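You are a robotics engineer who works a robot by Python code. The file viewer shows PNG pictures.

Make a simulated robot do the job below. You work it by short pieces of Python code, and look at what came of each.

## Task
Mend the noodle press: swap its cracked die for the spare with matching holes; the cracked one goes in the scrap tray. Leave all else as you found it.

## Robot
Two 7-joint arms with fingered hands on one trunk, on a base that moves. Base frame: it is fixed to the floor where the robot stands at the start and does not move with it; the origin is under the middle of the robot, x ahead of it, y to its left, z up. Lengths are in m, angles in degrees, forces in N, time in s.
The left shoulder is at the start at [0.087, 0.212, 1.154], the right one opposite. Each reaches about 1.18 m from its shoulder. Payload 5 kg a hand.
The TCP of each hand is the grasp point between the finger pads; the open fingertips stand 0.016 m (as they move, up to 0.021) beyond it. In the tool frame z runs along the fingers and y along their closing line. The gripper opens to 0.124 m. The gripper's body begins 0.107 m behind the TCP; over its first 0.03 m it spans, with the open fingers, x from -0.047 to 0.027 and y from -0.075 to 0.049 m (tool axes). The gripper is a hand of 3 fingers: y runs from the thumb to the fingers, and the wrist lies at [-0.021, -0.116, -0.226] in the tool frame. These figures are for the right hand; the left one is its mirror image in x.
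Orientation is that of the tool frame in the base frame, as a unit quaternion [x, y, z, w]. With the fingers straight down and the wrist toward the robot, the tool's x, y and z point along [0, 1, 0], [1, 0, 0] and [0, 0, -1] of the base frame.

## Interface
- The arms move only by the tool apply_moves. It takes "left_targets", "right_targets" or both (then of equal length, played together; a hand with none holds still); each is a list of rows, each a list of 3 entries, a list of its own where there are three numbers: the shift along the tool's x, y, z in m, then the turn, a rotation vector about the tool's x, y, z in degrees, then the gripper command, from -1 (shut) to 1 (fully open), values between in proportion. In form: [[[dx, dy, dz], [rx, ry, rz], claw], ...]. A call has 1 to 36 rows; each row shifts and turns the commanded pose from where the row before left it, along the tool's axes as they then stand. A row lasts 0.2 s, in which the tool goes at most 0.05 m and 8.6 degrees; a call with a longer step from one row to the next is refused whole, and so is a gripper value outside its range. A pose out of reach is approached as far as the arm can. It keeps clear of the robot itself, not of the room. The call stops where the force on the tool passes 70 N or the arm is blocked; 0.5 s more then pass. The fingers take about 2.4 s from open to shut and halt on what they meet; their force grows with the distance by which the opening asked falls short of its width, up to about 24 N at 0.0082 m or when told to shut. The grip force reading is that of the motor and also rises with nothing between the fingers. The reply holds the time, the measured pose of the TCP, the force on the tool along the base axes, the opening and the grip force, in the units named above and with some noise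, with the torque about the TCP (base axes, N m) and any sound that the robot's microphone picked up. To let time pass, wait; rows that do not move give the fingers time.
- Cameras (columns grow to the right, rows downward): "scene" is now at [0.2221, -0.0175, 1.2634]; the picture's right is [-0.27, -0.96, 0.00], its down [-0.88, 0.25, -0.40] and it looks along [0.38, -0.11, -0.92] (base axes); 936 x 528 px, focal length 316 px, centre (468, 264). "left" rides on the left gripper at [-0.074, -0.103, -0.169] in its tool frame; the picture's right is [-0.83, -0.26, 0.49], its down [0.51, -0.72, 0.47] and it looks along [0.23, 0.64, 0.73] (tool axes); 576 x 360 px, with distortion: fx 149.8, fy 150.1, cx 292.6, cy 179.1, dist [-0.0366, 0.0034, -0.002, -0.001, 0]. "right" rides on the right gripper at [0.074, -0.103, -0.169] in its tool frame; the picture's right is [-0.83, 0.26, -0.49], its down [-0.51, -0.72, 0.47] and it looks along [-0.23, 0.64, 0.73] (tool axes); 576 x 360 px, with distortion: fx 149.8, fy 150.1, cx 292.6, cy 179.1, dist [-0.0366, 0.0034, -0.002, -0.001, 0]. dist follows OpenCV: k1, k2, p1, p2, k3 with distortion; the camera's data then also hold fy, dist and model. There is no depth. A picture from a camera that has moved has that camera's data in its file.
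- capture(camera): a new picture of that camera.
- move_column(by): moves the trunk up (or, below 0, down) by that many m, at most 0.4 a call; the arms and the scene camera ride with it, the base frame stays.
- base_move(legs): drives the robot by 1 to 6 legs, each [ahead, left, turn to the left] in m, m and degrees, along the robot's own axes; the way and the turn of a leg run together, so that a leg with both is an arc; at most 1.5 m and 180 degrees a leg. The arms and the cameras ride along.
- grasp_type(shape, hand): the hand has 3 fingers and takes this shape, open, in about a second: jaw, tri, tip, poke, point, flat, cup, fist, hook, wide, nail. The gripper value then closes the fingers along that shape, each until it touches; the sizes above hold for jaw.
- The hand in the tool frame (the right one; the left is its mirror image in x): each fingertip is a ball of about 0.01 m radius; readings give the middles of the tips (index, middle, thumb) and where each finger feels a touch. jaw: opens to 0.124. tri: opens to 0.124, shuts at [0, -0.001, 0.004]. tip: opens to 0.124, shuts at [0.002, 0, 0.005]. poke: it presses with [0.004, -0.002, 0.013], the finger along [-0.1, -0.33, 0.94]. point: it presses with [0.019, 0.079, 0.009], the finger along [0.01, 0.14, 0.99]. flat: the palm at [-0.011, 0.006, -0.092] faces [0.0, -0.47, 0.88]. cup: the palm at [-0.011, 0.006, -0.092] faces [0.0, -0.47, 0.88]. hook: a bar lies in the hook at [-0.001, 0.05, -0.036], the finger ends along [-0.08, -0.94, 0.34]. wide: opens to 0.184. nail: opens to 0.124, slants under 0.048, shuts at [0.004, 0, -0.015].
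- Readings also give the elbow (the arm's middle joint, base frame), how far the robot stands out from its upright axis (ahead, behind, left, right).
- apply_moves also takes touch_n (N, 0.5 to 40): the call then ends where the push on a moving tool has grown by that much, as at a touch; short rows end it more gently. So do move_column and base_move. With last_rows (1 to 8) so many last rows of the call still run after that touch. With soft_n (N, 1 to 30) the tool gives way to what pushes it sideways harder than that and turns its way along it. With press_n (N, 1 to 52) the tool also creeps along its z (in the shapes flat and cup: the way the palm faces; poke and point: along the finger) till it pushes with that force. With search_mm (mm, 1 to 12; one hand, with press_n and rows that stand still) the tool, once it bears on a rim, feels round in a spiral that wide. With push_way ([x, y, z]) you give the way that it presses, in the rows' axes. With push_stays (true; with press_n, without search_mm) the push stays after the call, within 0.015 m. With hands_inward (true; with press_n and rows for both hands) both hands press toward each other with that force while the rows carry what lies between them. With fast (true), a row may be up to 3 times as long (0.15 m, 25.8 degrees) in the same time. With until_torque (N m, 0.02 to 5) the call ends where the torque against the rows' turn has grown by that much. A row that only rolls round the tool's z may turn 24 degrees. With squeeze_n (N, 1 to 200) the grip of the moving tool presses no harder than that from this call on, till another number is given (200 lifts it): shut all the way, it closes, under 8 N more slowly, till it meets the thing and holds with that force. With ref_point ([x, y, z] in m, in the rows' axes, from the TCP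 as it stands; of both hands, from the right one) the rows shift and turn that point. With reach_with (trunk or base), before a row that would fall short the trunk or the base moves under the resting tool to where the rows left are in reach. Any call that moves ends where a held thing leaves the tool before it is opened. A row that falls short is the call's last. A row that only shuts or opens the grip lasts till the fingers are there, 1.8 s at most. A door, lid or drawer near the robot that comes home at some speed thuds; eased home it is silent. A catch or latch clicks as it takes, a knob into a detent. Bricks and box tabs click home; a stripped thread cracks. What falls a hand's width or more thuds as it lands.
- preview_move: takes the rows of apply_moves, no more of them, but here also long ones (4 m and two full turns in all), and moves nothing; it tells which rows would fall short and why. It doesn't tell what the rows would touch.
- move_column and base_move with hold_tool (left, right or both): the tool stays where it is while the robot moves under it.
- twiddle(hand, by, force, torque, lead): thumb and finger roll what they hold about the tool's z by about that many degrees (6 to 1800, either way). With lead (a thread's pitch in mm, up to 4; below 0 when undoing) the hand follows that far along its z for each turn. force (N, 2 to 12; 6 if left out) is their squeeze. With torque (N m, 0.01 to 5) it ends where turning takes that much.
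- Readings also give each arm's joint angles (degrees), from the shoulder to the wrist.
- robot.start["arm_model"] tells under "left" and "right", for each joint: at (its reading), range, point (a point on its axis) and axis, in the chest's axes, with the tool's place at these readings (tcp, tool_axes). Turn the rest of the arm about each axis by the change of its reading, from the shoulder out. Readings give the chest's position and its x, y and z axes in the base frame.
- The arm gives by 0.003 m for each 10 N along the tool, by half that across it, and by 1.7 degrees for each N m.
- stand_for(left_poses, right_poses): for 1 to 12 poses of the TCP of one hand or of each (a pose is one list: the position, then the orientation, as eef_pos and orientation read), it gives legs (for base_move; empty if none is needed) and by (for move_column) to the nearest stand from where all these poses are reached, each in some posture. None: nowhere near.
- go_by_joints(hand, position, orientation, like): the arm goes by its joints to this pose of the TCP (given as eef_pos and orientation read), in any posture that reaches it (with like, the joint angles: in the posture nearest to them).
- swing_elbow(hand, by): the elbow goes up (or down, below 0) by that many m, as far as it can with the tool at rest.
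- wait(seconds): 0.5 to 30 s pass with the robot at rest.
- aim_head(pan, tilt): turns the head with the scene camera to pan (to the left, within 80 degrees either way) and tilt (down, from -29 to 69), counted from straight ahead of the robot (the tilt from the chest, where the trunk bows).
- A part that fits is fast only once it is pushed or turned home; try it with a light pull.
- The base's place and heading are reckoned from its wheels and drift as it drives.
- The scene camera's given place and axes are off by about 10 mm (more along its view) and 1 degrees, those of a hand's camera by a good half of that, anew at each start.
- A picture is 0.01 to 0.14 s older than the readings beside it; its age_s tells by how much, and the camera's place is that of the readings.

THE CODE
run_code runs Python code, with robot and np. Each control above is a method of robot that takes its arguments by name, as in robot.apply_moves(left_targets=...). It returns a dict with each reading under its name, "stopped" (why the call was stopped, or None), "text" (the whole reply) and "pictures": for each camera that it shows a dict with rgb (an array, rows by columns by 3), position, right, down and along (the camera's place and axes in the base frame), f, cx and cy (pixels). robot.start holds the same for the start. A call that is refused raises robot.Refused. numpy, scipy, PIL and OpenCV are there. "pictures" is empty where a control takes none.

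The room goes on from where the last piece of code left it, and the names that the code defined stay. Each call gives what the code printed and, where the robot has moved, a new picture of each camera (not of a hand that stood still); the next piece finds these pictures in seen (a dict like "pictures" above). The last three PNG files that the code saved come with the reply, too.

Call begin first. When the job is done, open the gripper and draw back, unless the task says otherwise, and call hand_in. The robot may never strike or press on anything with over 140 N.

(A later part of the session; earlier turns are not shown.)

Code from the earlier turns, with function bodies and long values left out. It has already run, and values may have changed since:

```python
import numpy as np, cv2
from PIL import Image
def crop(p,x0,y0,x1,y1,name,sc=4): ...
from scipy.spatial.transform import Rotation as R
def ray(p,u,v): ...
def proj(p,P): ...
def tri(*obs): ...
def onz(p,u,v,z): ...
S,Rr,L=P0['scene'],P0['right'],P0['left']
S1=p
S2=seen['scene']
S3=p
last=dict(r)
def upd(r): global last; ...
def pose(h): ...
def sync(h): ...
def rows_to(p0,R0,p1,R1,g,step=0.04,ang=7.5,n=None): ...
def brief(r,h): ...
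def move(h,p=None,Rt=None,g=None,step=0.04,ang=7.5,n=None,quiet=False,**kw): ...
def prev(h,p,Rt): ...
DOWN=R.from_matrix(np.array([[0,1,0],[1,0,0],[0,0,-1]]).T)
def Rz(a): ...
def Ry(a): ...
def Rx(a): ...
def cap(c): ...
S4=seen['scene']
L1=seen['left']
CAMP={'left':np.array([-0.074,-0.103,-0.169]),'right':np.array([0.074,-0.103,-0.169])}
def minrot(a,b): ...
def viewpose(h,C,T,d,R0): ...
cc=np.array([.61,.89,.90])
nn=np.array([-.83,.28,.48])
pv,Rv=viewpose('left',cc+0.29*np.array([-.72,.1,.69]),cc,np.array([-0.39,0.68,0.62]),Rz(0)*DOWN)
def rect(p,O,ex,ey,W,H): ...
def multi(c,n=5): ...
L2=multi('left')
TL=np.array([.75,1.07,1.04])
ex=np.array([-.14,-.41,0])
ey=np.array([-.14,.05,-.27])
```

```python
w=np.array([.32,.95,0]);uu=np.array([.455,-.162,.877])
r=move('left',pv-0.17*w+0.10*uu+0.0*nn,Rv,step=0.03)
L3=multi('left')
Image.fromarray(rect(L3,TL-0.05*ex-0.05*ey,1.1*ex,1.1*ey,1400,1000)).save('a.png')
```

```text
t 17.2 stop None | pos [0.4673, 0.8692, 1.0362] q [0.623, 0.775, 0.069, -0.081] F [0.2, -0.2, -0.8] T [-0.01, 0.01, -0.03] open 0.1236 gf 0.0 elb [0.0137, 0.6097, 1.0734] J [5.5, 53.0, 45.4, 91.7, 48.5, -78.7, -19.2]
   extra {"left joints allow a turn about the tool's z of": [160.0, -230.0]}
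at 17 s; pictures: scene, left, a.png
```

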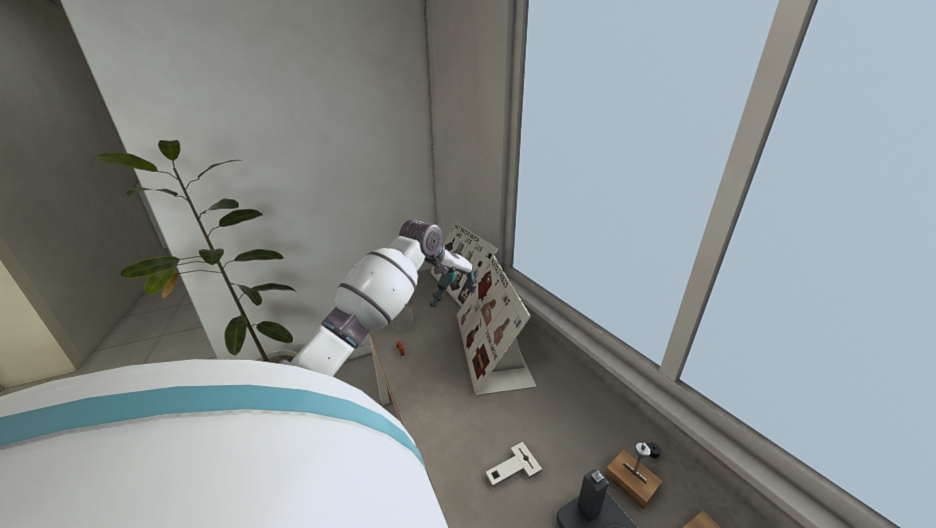

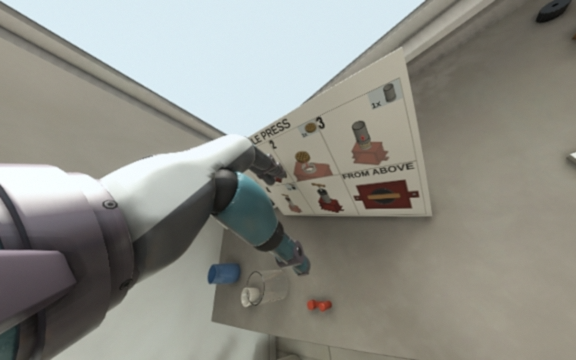

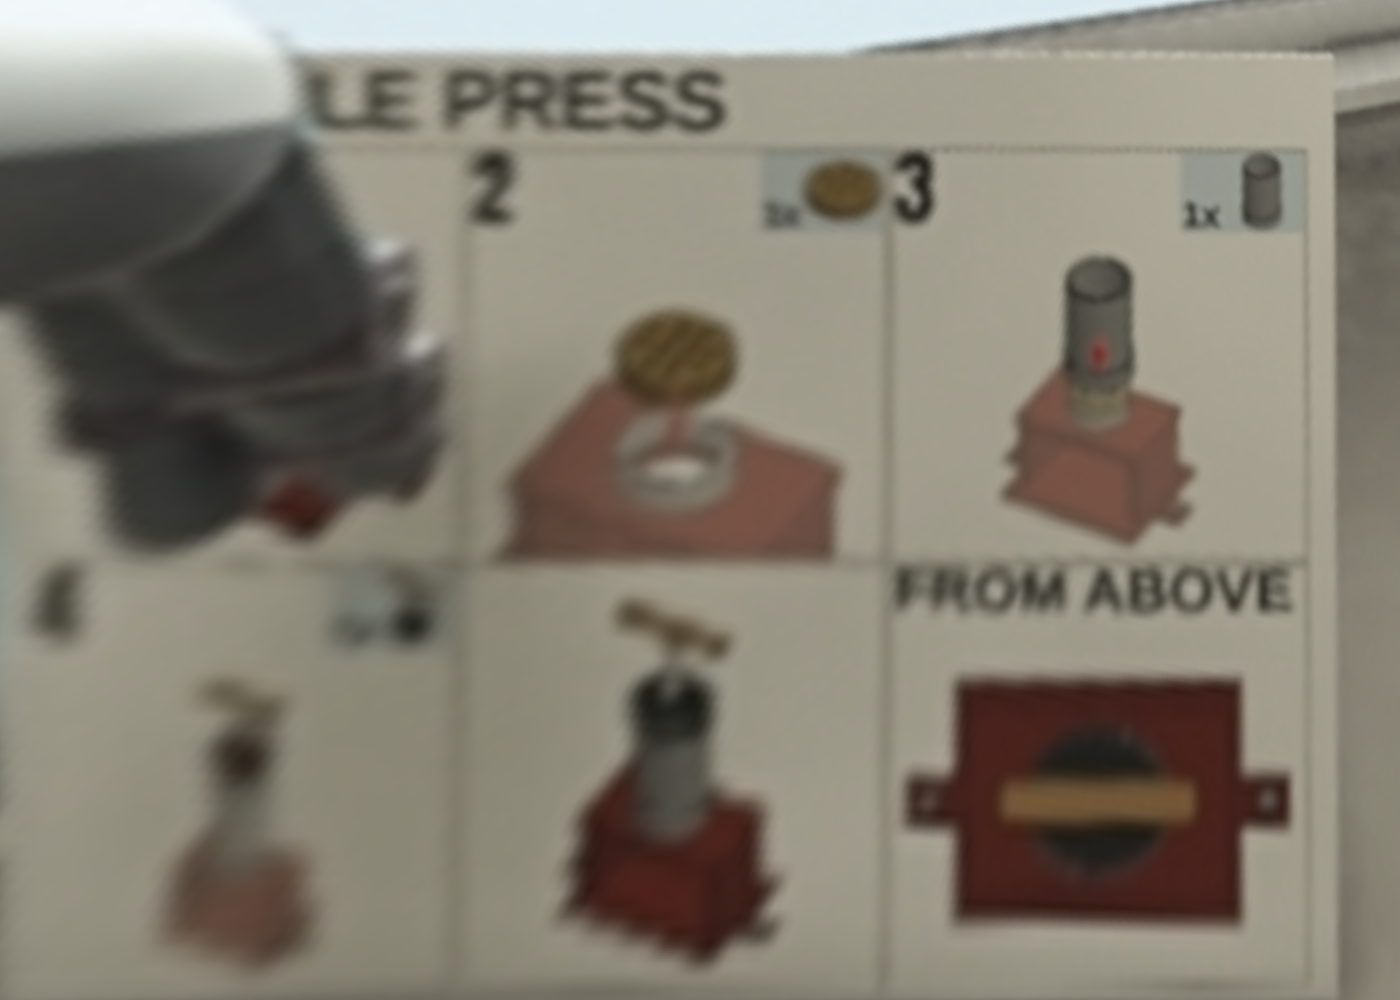

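```python
r=move('left',[0.42,0.85,1.2],DOWN)
r=move('left',[0.58,0.38,1.2],DOWN)
r=upd(robot.aim_head(pan=0,tilt=55))
brief(r,'right')
r=move('right',[0.56,-0.22,1.05],DOWN)
```

```text
t 18.7 stop None | pos [0.422, 0.8492, 1.2006] q [0.71, 0.704, -0.001, 0.0] F [-0.2, 0.1, -0.3] T [-0.04, 0.01, -0.01] open 0.1236 gf 0.0 elb [0.0367, 0.6519, 1.1504] J [9.5, 63.1, 55.9, 86.5, 69.9, -99.0, -25.9]
   extra {"left joints allow a turn about the tool's z of": [70.0, -110.0]}
t 22.4 stop None | pos [0.583, 0.3815, 1.1992] q [0.705, 0.709, 0.0, -0.001] F [0.6, 0.0, -0.3] T [0.0, 0.0, -0.01] open 0.1236 gf 0.0 elb [0.1726, 0.6521, 1.2058] J [50.2, 67.6, -13.2, 126.4, 63.1, -91.8, 38.4]
   extra {"left joints allow a turn about the tool's z of": [210.0, -130.0]}
t 24.1 stop None | pos [0.5926, -0.2871, 1.2532] q [0.706, 0.708, -0.001, 0.0] F [0.9, 0.2, 0.9] T [0.01, 0.0, -0.03] open 0.1234 gf 0.0 elb [0.2898, -0.5874, 1.1865] J [67.8, 53.0, -22.6, 127.4, 59.1, -108.5, 44.7]
t 25.8 stop None | pos [0.5605, -0.2197, 1.0485] q [0.706, 0.708, -0.001, 0.0] F [0.0, -0.5, 0.5] T [-0.03, 0.01, 0.03] open 0.1235 gf 0.0 elb [0.2239, -0.5982, 1.1345] J [51.5, 56.4, -39.1, 135.3, 40.0, -91.2, 56.8]
   extra {"right joints allow a turn about the tool's z of": [90.0, -240.0]}
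at 26 s; pictures: scene, right, left
```

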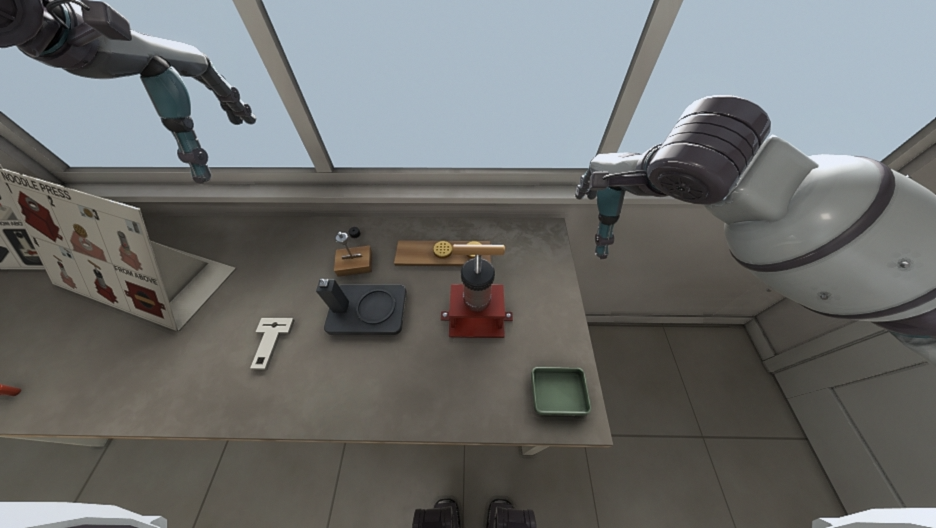

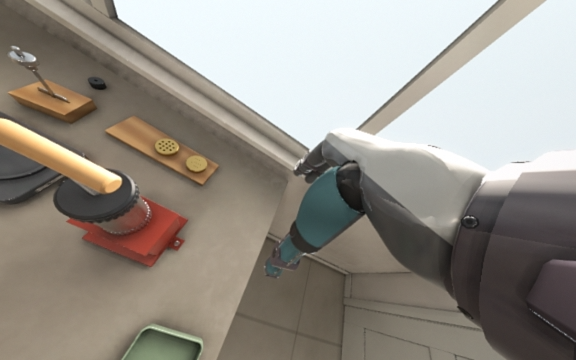

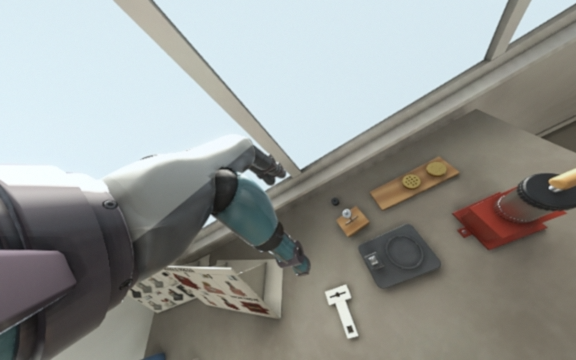

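```python
V={'R0':Rr,'L0':L,'L4':seen['left'],'R1':multi('right'),'S5':multi('scene')}
r=move('right',[0.50,-0.21,0.88],DOWN,step=0.03)
V['R2']=multi('right')
crop(V['R2'],0,0,288,260,'a.png',4)
```

```text
t 27.4 stop None | pos [0.5003, -0.2107, 0.8811] q [0.708, 0.706, 0.001, -0.001] F [0.3, 0.0, 0.7] T [-0.02, 0.01, -0.02] open 0.1235 gf 0.1 elb [0.1468, -0.6018, 1.0928] J [33.8, 58.1, -47.4, 134.5, 18.9, -77.1, 63.8]
   extra {"right joints allow a turn about the tool's z of": [40.0, -250.0]}
at 27 s; pictures: scene, right, a.png
```

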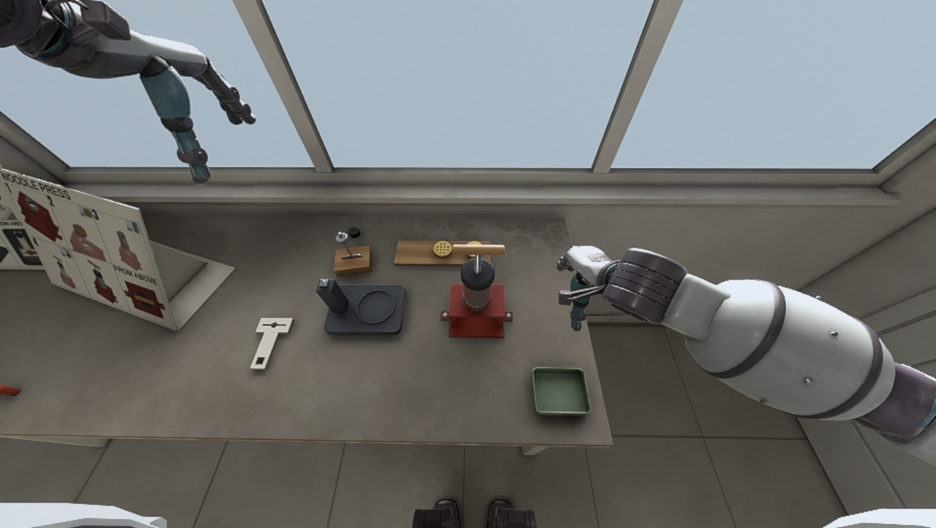

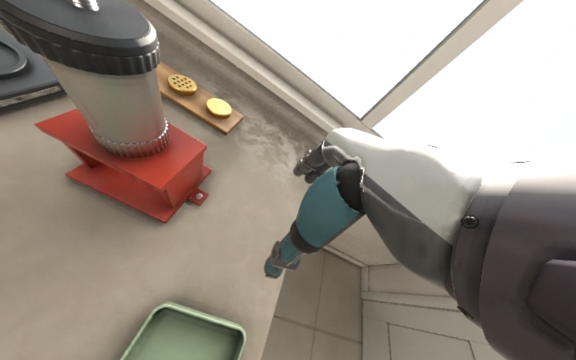

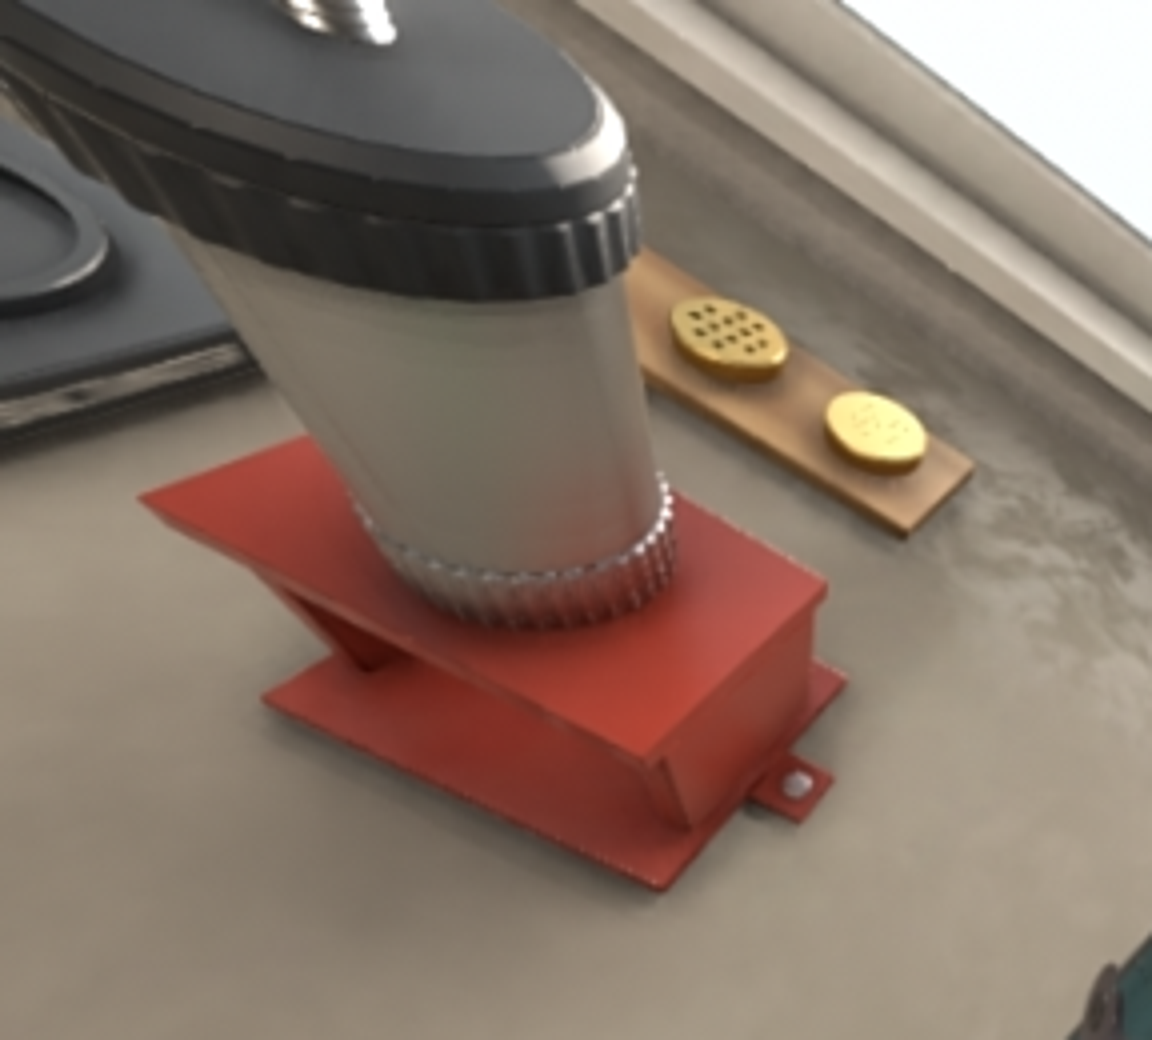

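```python
r=move('right',[0.47,-0.21,0.98],Rz(35)*DOWN,step=0.03)
r=move('right',[0.42,-0.17,0.95],Rz(45)*Ry(-25)*DOWN,step=0.03)
V['R3']=multi('right')
r=move('left',[0.52,0.21,1.06],DOWN,step=0.03)
V['L5']=multi('left')
```

```text
t 28.8 stop None | pos [0.4702, -0.2077, 0.9815] q [0.465, 0.885, -0.001, 0.002] F [-0.1, 0.4, 0.6] T [-0.01, 0.03, 0.0] open 0.1235 gf 0.0 elb [0.1405, -0.6569, 1.2015] J [43.0, 71.7, -45.0, 139.7, 49.8, -59.6, 30.2]
   extra {"right joints allow a turn about the tool's z of": [20.0, -220.0]}
t 30.1 stop None | pos [0.4199, -0.1714, 0.949] q [0.373, 0.902, 0.202, 0.081] F [0.0, 0.5, 0.3] T [-0.01, 0.02, 0.02] open 0.1235 gf 0.0 elb [0.0617, -0.6824, 1.2429] J [16.9, 80.7, -42.1, 141.5, 4.9, -18.9, 52.7]
   extra {"right joints allow a turn about the tool's z of": [10.0, -10.0]}
t 32.6 stop None | pos [0.5193, 0.2095, 1.0599] q [0.705, 0.709, 0.0, 0.0] F [0.6, -0.7, 0.0] T [-0.06, 0.0, 0.0] open 0.1236 gf 0.0 elb [0.2105, 0.5837, 1.0965] J [44.7, 52.9, -31.2, 141.2, 38.3, -98.3, 55.8]
   extra {"left joints allow a turn about the tool's z of": [250.0, -90.0]}
at 33 s; pictures: scene, right, left
```

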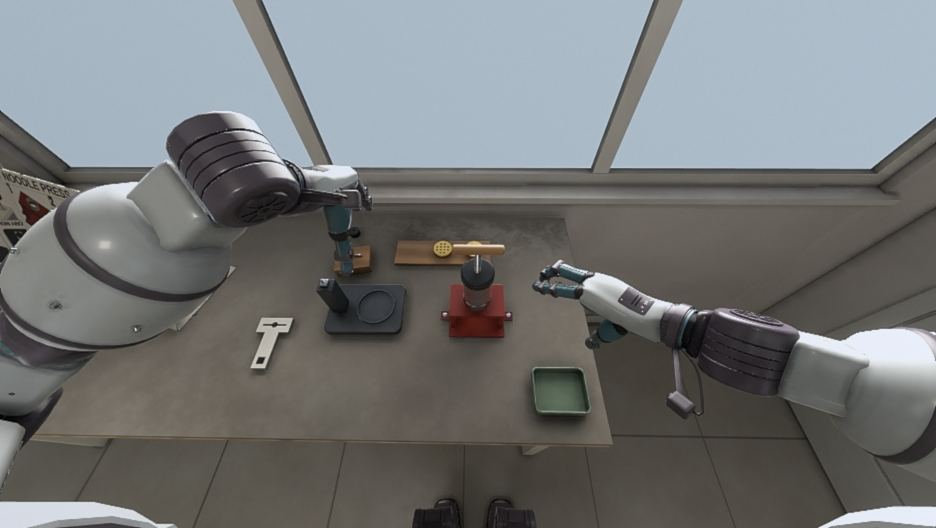

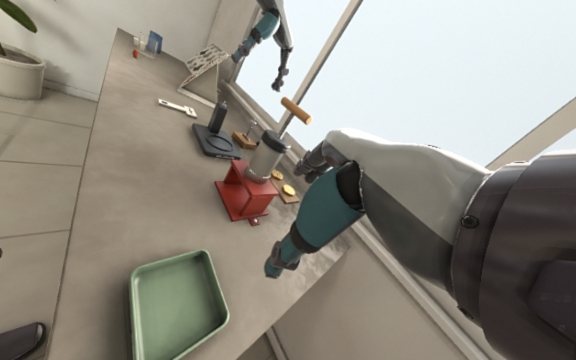

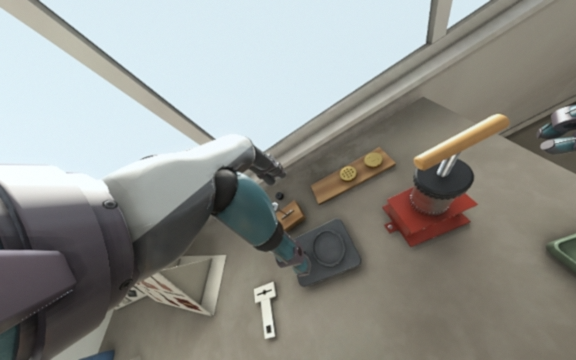

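```python
r=move('right',[0.53,-0.21,0.98],Rz(10)*DOWN,step=0.03)
V['R4']=multi('right')
r=move('right',[0.70,-0.13,0.90],Rz(0)*DOWN,step=0.03) if False else None
r=move('right',[0.66,-0.21,0.88],DOWN,step=0.03)
V['R5']=multi('right')
r=move('left',[0.50,0.19,0.92],Rz(-10)*DOWN,step=0.03)
V['L6']=multi('left')
```

```text
t 34.6 stop None | pos [0.53, -0.209, 0.9805] q [0.642, 0.767, 0.0, 0.001] F [-0.4, -0.4, 0.7] T [0.02, 0.04, 0.02] open 0.1235 gf 0.1 elb [0.1834, -0.6165, 1.1352] J [44.5, 60.9, -43.5, 136.1, 36.5, -77.4, 51.6]
   extra {"right joints allow a turn about the tool's z of": [100.0, -230.0]}
t 36.5 stop None | pos [0.6588, -0.2092, 0.8789] q [0.705, 0.709, 0.0, -0.004] F [-0.4, -0.2, 0.2] T [0.02, -0.01, -0.02] open 0.1235 gf 0.1 elb [0.2365, -0.5476, 1.0672] J [47.5, 47.9, -48.3, 113.6, 27.5, -73.4, 51.9]
   extra {"right joints allow a turn about the tool's z of": [60.0, -220.0]}
t 38.0 stop None | pos [0.5003, 0.19, 0.9193] q [0.769, 0.639, -0.002, -0.001] F [-0.7, 0.4, -0.3] T [-0.03, 0.02, -0.02] open 0.1236 gf 0.0 elb [0.1432, 0.5924, 1.0717] J [31.2, 55.1, -38.1, 136.4, 27.0, -77.5, 48.7]
   extra {"left joints allow a turn about the tool's z of": [240.0, -50.0]}
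at 38 s; pictures: scene, right, left
```

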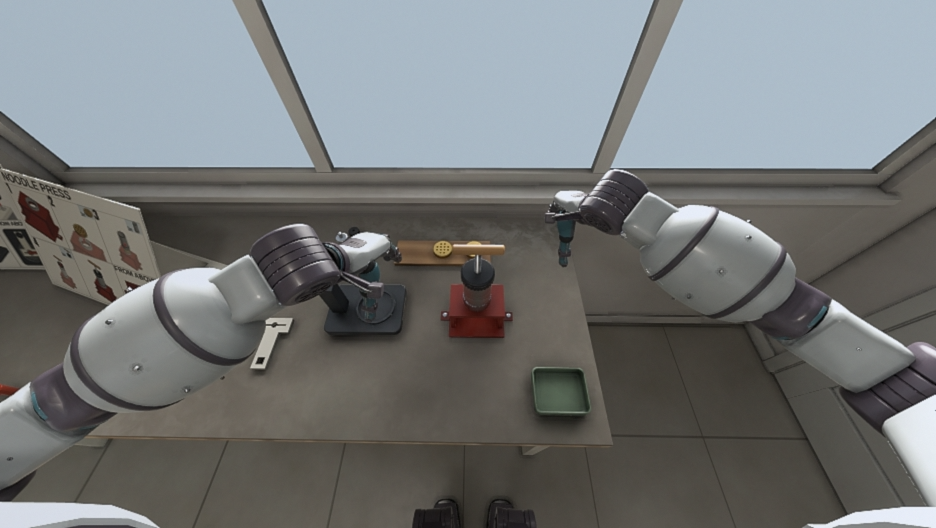

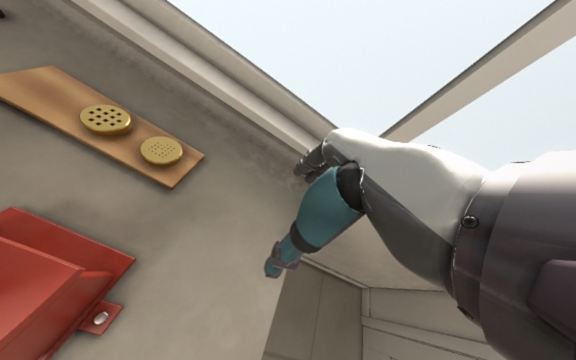

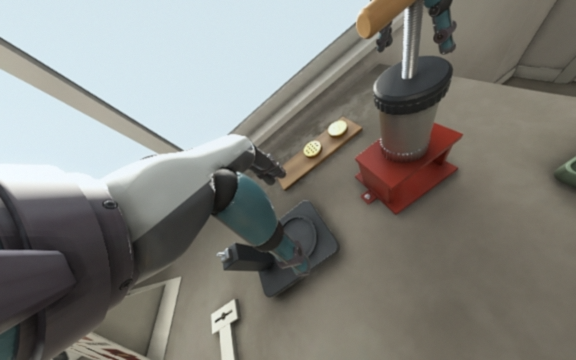

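```python
from PIL import ImageDraw
def zoom(p,x0,y0,x1,y1,name=None,sc=5,grid=10,pts=None,lines=None,gamma=1):
    im=p['rgb'][y0:y1,x0:x1]
    if gamma!=1: im=(255*(im/255.)**gamma).astype(np.uint8)
    I=Image.fromarray(im).resize((int((x1-x0)*sc),int((y1-y0)*sc)),Image.BICUBIC)
    d=ImageDraw.Draw(I)
    f=lambda u,v:((u-x0+.5)*sc,(v-y0+.5)*sc)
    if grid:
        for x in range((x0//grid+1)*grid,x1,grid):
            X=f(x,0)[0];d.line([X,0,X,8],fill=(0,255,255));
            if x%(2*grid)==0:d.text((X-8,9),str(x),fill=(0,255,255))
        for y in range((y0//grid+1)*grid,y1,grid):
            Y=f(0,y)[1];d.line([0,Y,8,Y],fill=(0,255,255));
            if y%(2*grid)==0:d.text((10,Y-5),str(y),fill=(0,255,255))
    if pts is not None:
        for u,v in pts:
            X,Y=f(u,v);d.ellipse([X-1.2,Y-1.2,X+1.2,Y+1.2],fill=(0,255,0))
    if name: I.save(name)
    return I
zoom(V['L6'],270,40,470,220,'a.png',6)
zoom(V['R5'],0,50,220,360,'b.png',4)
zoom(V['R4'],0,40,260,280,'c.png',5)
```

```text
at 38 s; pictures: a.png, b.png, c.png
```

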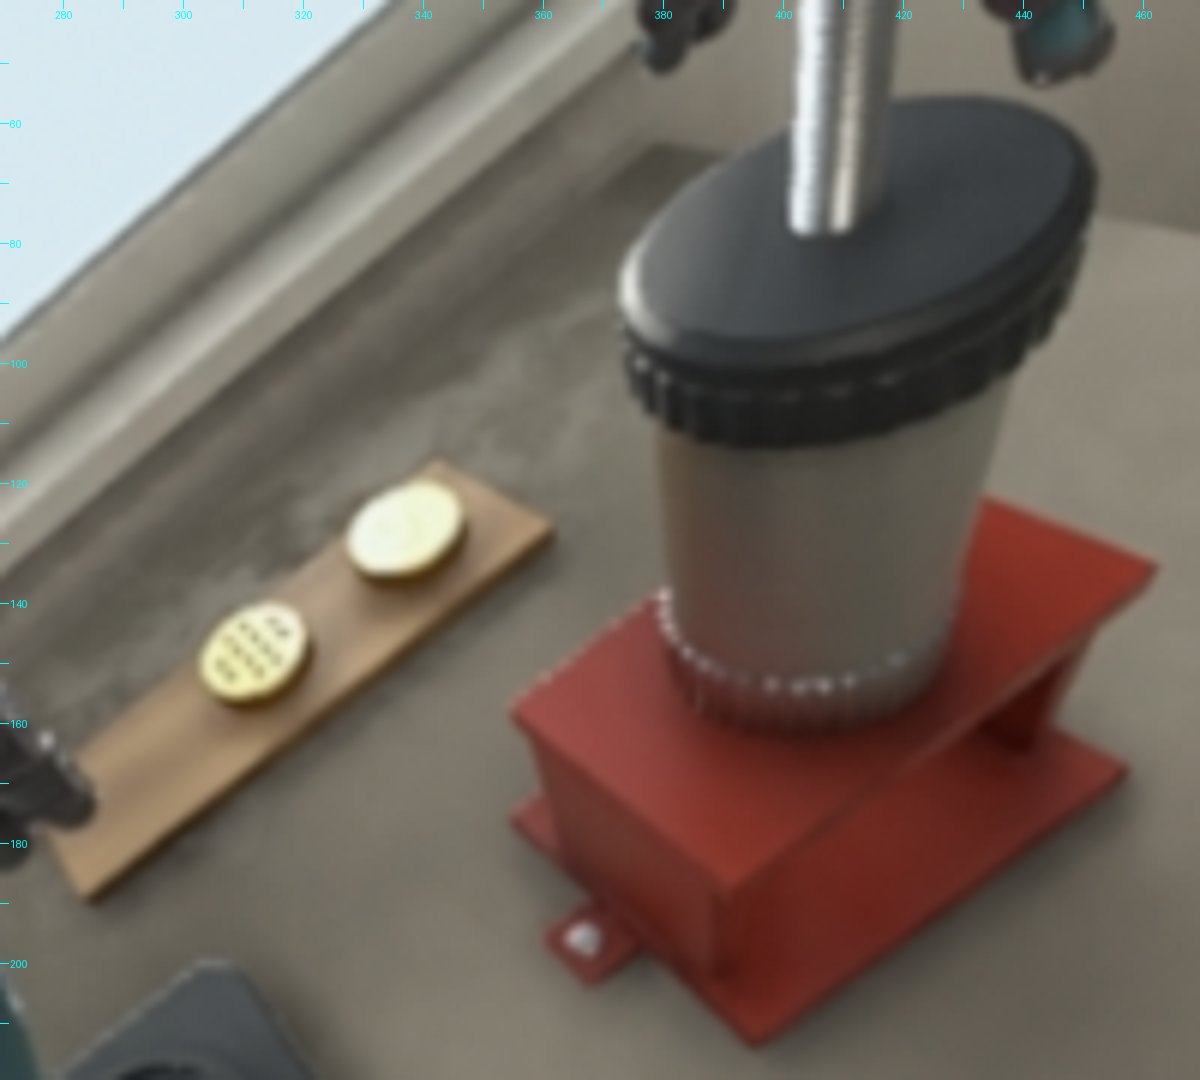

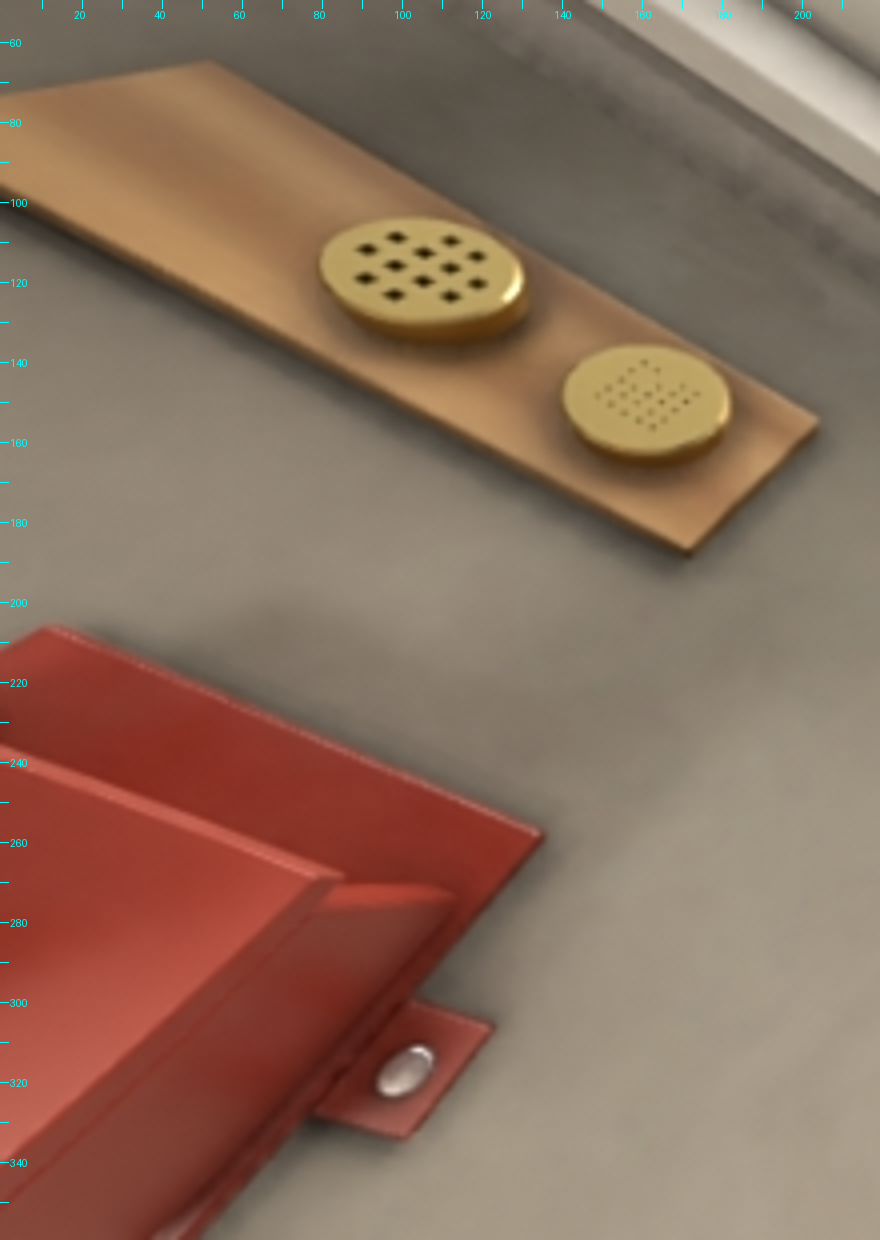

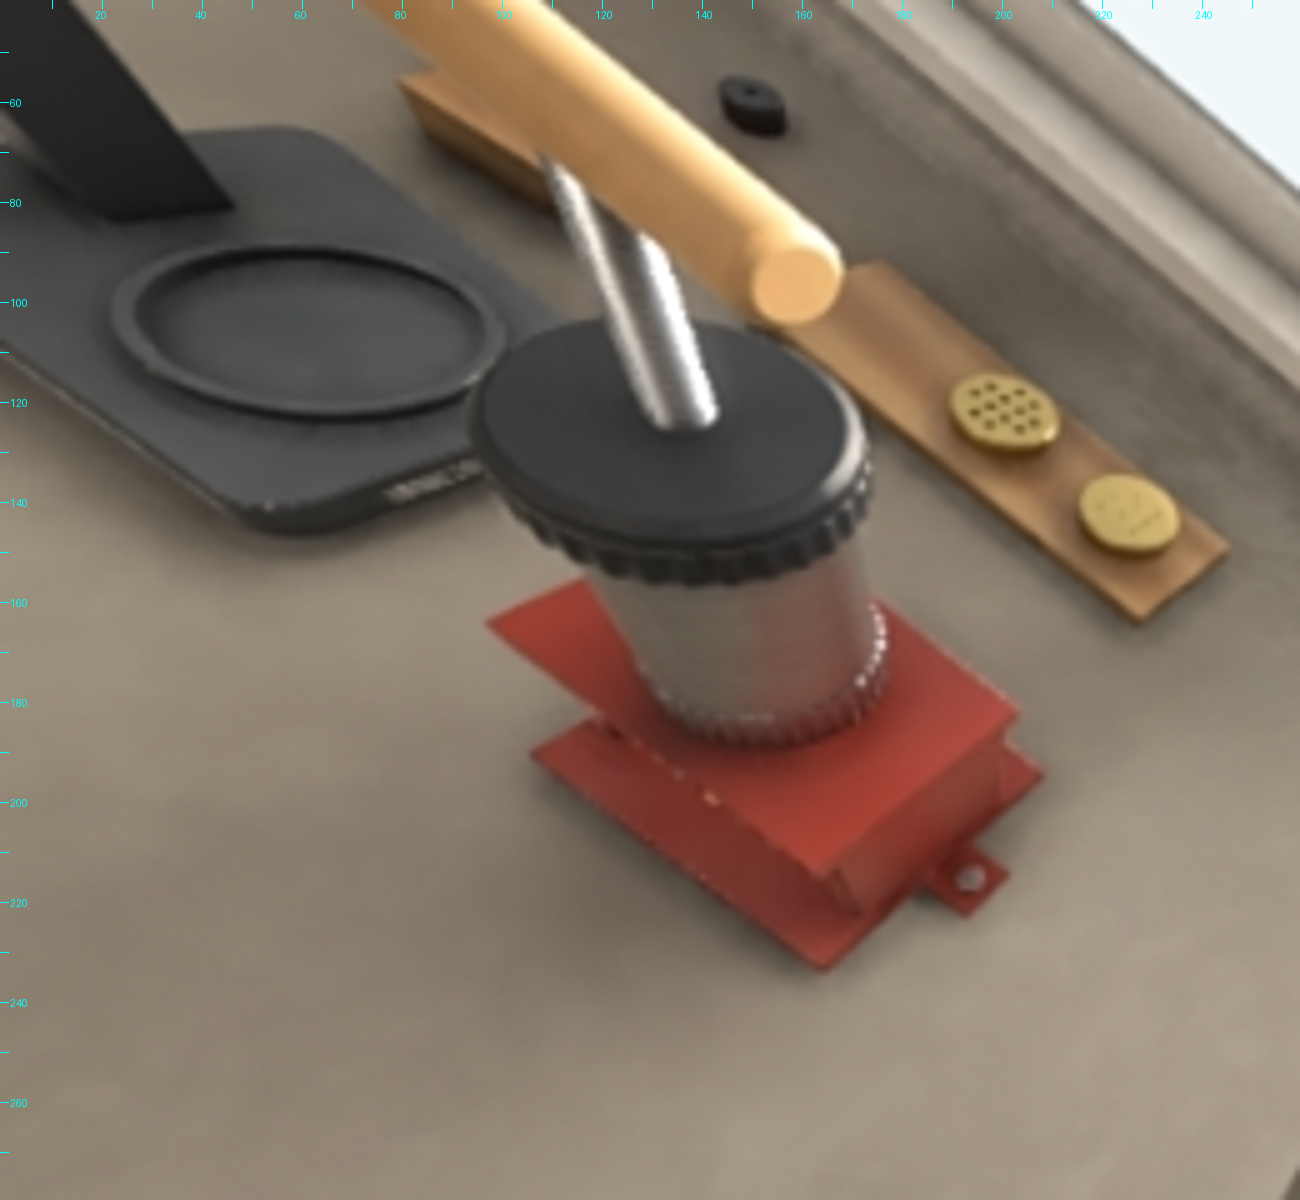

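```python
zoom(V['L5'],300,100,520,260,'a.png',6)
zoom(V['R3'],200,80,330,240,'b.png',7)
zoom(V['R1'],40,100,240,280,'c.png',6)
```

```text
at 38 s; pictures: a.png, b.png, c.png
```

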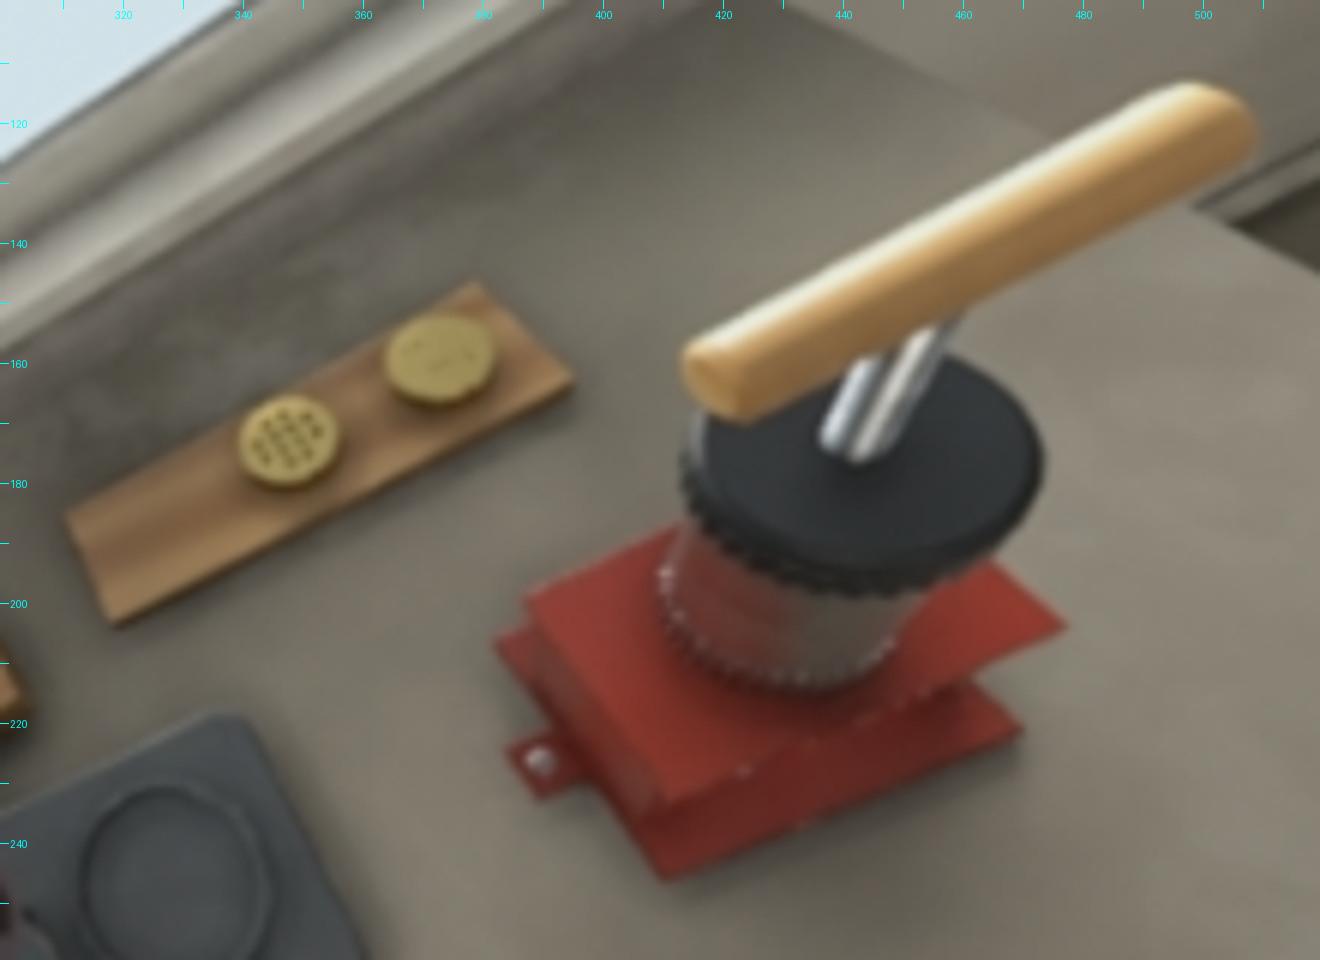

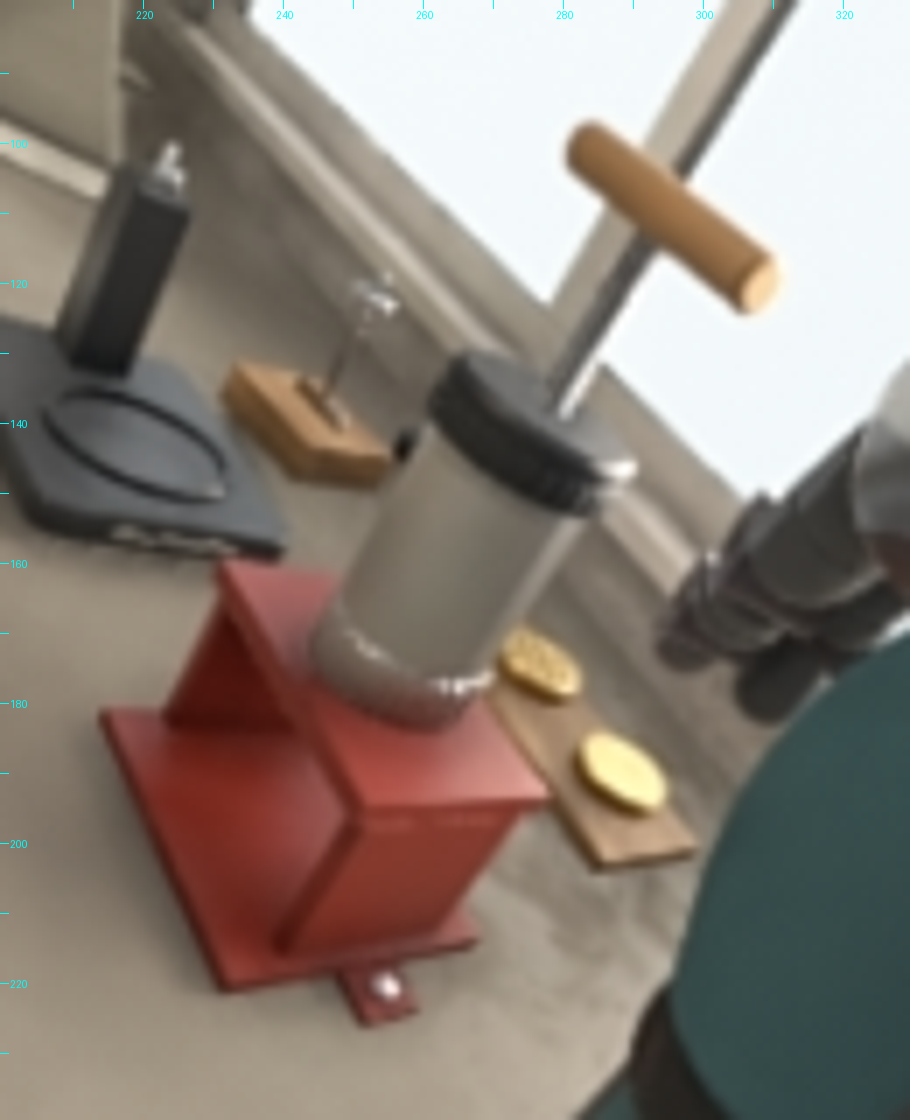

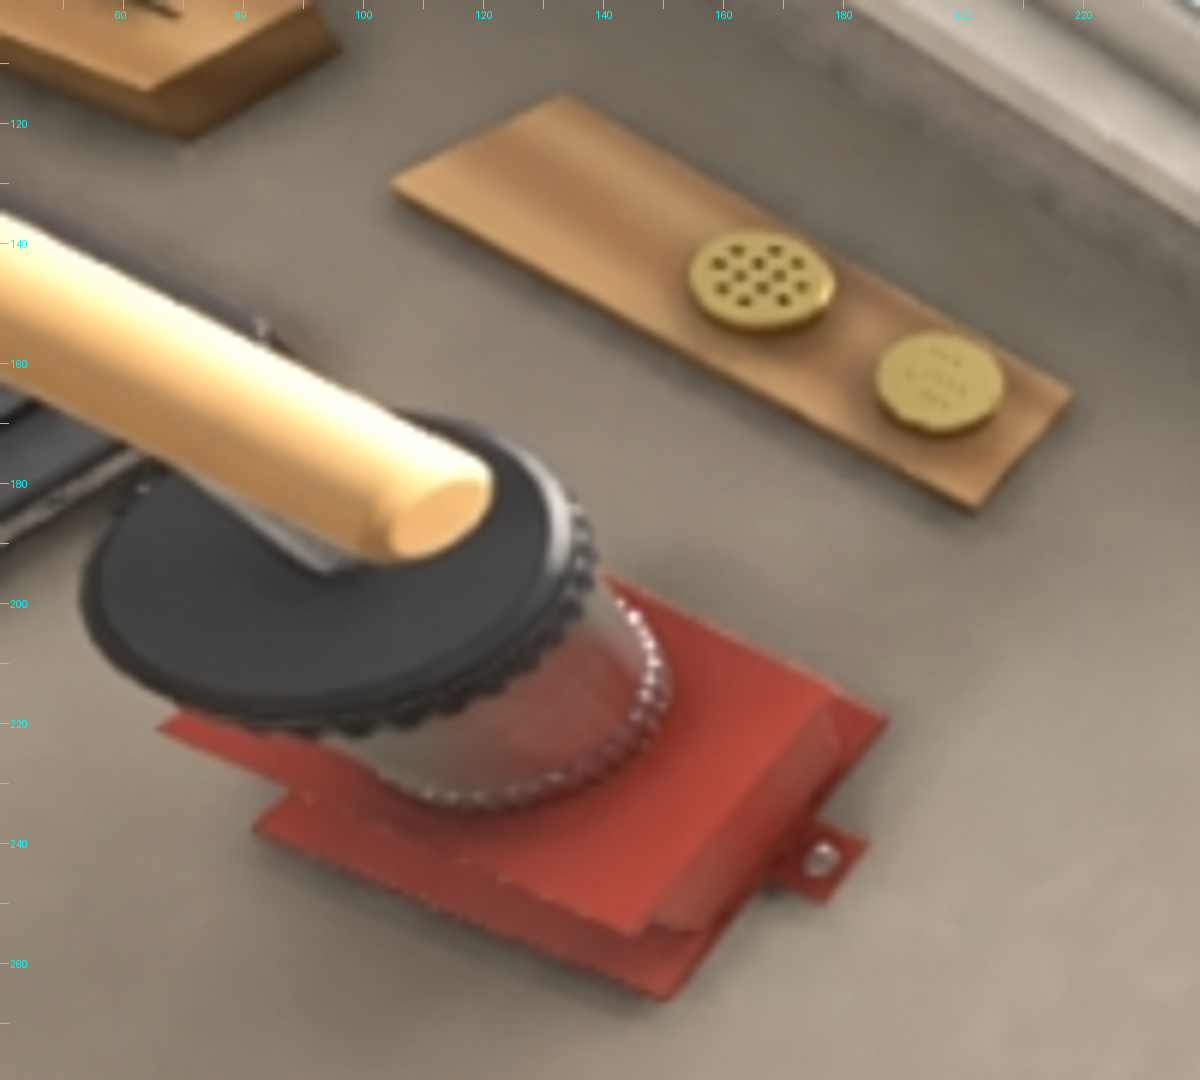

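```python
from scipy.optimize import least_squares
V['S0']=S;V['S2']=S2
raw={
'L6':((270,40,6),dict(tFL=(511,710),tNL=(727,885),tNR=(1160,567),tFR=(988,495),bFL=(511,820),bNL=(757,1045),bNR=(1130,768),boltL=(584,938),brdFR=(440,457),brdNR=(555,525),brdNL=(87,897),dieB=(254,651),dieS=(405,528))),
'R5':((0,50,4),dict(brdFL=(212,60),brdFR=(820,421),brdNR=(690,550),dieB=(422,270),dieS=(647,399),bFL=(50,625),bFR=(545,833),tFR=(320,877),boltR=(405,1071))),
'R4':((0,40,5),dict(brdFL=(877,261),brdFR=(1228,547),brdNR=(1140,618),dieB=(1004,410),dieS=(1129,512),tNL=(485,622),tNR=(820,868),tFR=(1020,712),bNL=(530,753),bNR=(823,968),bFR=(1045,773),boltR=(970,878),hR=(797,283))),
'L5':((300,100,6),dict(brdFL=(66,517),brdNL=(114,622),brdFR=(476,281),brdNR=(575,378),dieB=(289,438),dieS=(440,357),tFL=(524,600),tNL=(665,803),tNR=(1068,625),bFL=(494,642),bNL=(665,878),bNR=(1024,728),boltL=(540,761))),
'R3':((200,80,7),dict(tNL=(222,560),tNR=(360,805),tFR=(548,797),bNL=(103,711),bNR=(226,985),bFR=(478,937),boltR=(387,986),brdNR=(598,863),brdFR=(695,848),dieB=(540,662),dieS=(622,771),hR=(762,284))),
'R1':((40,100,6),dict(brdFL=(565,93),brdNL=(390,183),brdFR=(1075,393),brdNR=(975,505),dieB=(761,279),dieS=(939,381),tNL=(157,728),tNR=(632,933),tFR=(832,688),bNL=(252,828),bNR=(667,998),bFR=(889,718),boltR=(820,859),hR=(437,517))),
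'R2':((0,0,4),dict(tNL=(138,497),tNR=(645,757),tFR=(828,582),bNL=(262,697),bNR=(662,886),bFR=(848,680),boltR=(797,784),brdFR=(975,466),brdNR=(905,531),dieB=(729,333),dieS=(876,427))),
'S2':((400,200,5),dict(tFL=(212,479),tFR=(589,484),tNL=(195,712),tNR=(607,718),bNL=(195,862),bNR=(599,868),boltL=(170,701),boltR=(622,707),dieB=(170,258))),
'S0':((270,70,4),dict(tFL=(417,511),tFR=(722,444),tNL=(455,692),tNR=(777,612),bNL=(494,812),bNR=(799,738),boltL=(440,705),boltR=(794,621),dieB=(335,345),brdFL=(66,361),brdNL=(72,494),brdFR=(599,253))),
}
def corr(p,c):
    A=np.stack([p['right'],p['down'],p['along']],1)
    q=dict(p);q['position']=np.array(p['position'])+A@c[:3]
    B=A@R.from_rotvec(c[3:]).as_matrix()
    q['right'],q['down'],q['along']=B.T
    return q
def BA():
    obs=[(k,n,x0+X/sc-.5,y0+Y/sc-.5) for k,((x0,y0,sc),d) in raw.items() for n,(X,Y) in d.items()]
    names=sorted({o[1] for o in obs})
    X0=np.array([tri(*[(V[k],u,v) for k,m,u,v in obs if m==n])[0] for n in names])
    ci={'L':0,'R':1,'S':2};ks=list(raw)
    def res(x):
        C=x[:18].reshape(3,6);D=x[18:18+6*len(ks)].reshape(-1,6);X=x[18+6*len(ks):].reshape(-1,3);out=[]
        for j,k in enumerate(ks):
            o=[q for q in obs if q[0]==k]
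            uv=proj(corr(V[k],C[ci[k[0]]]+D[j]),X[[names.index(q[1]) for q in o]])
            out.append((uv-np.array([q[2:] for q in o])).ravel()/0.35)
        out.append((C/np.array([[.005]*3+[.01]*3]*2+[[.01]*3+[.017]*3])).ravel())
        out.append((D/np.array([.0005]*3+[.002]*3)).ravel())
        return np.concatenate(out)
    so=least_squares(res,np.r_[np.zeros(18+6*len(ks)),X0.ravel()],x_scale=0.001,loss='soft_l1')
    C=so.x[:18].reshape(3,6);X=so.x[18+6*len(ks):].reshape(-1,3)
    sd=np.sqrt(np.diag(np.linalg.inv(so.jac.T@so.jac)))[18+6*len(ks):].reshape(-1,3)
    print('rms px',np.sqrt(np.mean(so.fun[:2*len(obs)]**2))*.35);print(C.round(4))
    for n,x,e in zip(names,X,sd): print(n,x.round(4),e.round(4))
    return dict(zip('LRS',C)),dict(zip(names,X))
CAL,PT=BA()
print('top centre',np.mean([PT[k] for k in ('tFL','tFR','tNL','tNR')],0),'bolts',(PT['boltL']+PT['boltR'])/2)
```

```text
rms px 1.7019833436872491
[[ 0.0079 -0.0001 -0.0045 -0.0071 -0.0026  0.0015]
 [-0.0004  0.0041  0.0016 -0.0022  0.0021  0.0045]
 [-0.0087  0.0067  0.0063  0.0054 -0.0088  0.0045]]
bFL [0.5473 0.0604 0.7818] [0.0017 0.0024 0.0033]
bFR [ 0.5457 -0.0684  0.7819] [0.0015 0.0022 0.0034]
bNL [0.4394 0.0608 0.783 ] [0.0016 0.0023 0.0032]
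bNR [ 0.4378 -0.0667  0.7828] [0.0014 0.0021 0.0032]
boltL [0.4947 0.0735 0.7829] [0.0019 0.0024 0.0036]
boltR [ 0.4914 -0.08    0.7842] [0.0014 0.0021 0.0032]
brdFL [0.7219 0.2141 0.7881] [0.0026 0.003  0.0037]
brdFR [ 0.7178 -0.0436  0.7879] [0.0021 0.0023 0.0037]
brdNL [0.6436 0.2147 0.7875] [0.0024 0.0029 0.0037]
brdNR [ 0.6399 -0.0426  0.7868] [0.0018 0.0022 0.0035]
dieB [0.6794 0.0854 0.8045] [0.0021 0.0025 0.0034]
dieS [0.6782 0.0012 0.8042] [0.0019 0.0023 0.0035]
hR [ 0.4891 -0.0485  1.0422] [0.0015 0.0021 0.0033]
tFL [0.5314 0.0551 0.8621] [0.002  0.0023 0.0034]
tFR [ 0.5302 -0.0637  0.8606] [0.0015 0.0021 0.0032]
tNL [0.4531 0.0562 0.8607] [0.0017 0.0023 0.0031]
tNR [ 0.4519 -0.0628  0.8599] [0.0014 0.0021 0.0031]
top centre [ 0.49167662 -0.00379127  0.86083289] bolts [ 0.49306259 -0.00328392  0.78357241]
at 38 s; pictures: none, as the robot has not moved
```

```python
for k,((x0,y0,sc),d) in raw.items():
    q=corr(V[k],CAL[k[0]])
    print(k,V[k]['age_s'],' '.join('%s(%.1f,%.1f)'%(n,*(proj(q,PT[n])[0]-[x0+X/sc-.5,y0+Y/sc-.5])) for n,(X,Y) in d.items()))
print(last['robot x, y, heading'])
```

```text
L6 0.036 tFL(-0.1,-0.3) tNL(0.9,1.0) tNR(-0.2,-0.2) tFR(-23.1,-8.8) bFL(-0.3,-0.2) bNL(-0.2,-0.3) bNR(-0.1,-0.1) boltL(-0.0,0.1) brdFR(-0.3,0.2) brdNR(-0.3,0.0) brdNL(-0.2,0.4) dieB(0.2,0.0) dieS(0.0,0.1)
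R5 0.05 brdFL(-0.3,-0.2) brdFR(-0.1,-0.2) brdNR(-0.3,-0.4) dieB(0.1,-0.5) dieS(0.1,-0.6) bFL(-0.2,-0.1) bFR(-0.1,-0.1) tFR(-0.2,-0.3) boltR(-0.0,-0.3)
R4 0.038 brdFL(1.1,-0.2) brdFR(0.7,0.1) brdNR(0.3,0.1) dieB(0.3,-0.0) dieS(0.2,-0.0) tNL(0.5,-0.3) tNR(0.0,0.4) tFR(0.1,-0.5) bNL(0.6,-0.2) bNR(0.6,-0.2) bFR(0.4,-0.1) boltR(0.4,-0.2) hR(0.3,-0.4)
L5 0.051 brdFL(0.2,-0.5) brdNL(-0.0,0.0) brdFR(0.4,0.1) brdNR(0.0,0.2) dieB(0.2,0.3) dieS(0.2,-0.1) tFL(-0.2,0.2) tNL(1.4,-0.3) tNR(-0.0,0.6) bFL(-0.1,0.0) bNL(0.0,0.2) bNR(-0.0,0.4) boltL(0.0,0.0)
R3 0.051 tNL(-0.2,0.1) tNR(0.8,0.2) tFR(-0.1,-0.1) bNL(-0.1,0.0) bNR(0.3,0.0) bFR(0.1,0.6) boltR(-0.4,0.0) brdNR(0.5,0.0) brdFR(0.3,0.3) dieB(-0.3,0.2) dieS(-0.2,-0.0) hR(-0.1,0.1)
R1 0.046 brdFL(-0.2,-0.0) brdNL(-0.2,-0.2) brdFR(-0.4,-0.0) brdNR(-0.1,0.2) dieB(-0.3,-0.3) dieS(-0.2,-0.2) tNL(0.1,-0.2) tNR(-0.0,-0.8) tFR(0.4,-0.2) bNL(-0.0,-0.4) bNR(-0.1,-0.2) bFR(-0.1,-0.3) boltR(-0.0,-0.2) hR(0.3,-0.2)
R2 0.042 tNL(-0.1,0.8) tNR(-0.1,0.7) tFR(-0.1,1.0) bNL(-0.3,0.8) bNR(-0.1,1.0) bFR(-0.3,0.3) boltR(-0.3,0.3) brdFR(-0.1,0.3) brdNR(0.3,0.6) dieB(-0.2,0.2) dieS(-0.2,0.6)
S2 0.052 tFL(0.2,0.0) tFR(-0.2,0.0) tNL(-0.2,-0.7) tNR(0.8,-0.9) bNL(0.3,-0.2) bNR(-0.0,-0.3) boltL(-0.1,0.0) boltR(0.2,0.2) dieB(-0.1,0.1)
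S0 0.027 tFL(-0.2,0.1) tFR(0.5,0.2) tNL(-1.4,0.1) tNR(-0.2,0.8) bNL(-0.1,0.4) bNR(-0.1,0.0) boltL(0.0,-0.3) boltR(0.1,-0.1) dieB(0.3,-0.2) brdFL(-0.2,0.0) brdNL(0.2,-0.2) brdFR(-0.2,-0.1)
[0.0033, 0.0029, 0.1]
at 38 s; pictures: none, as the robot has not moved
```

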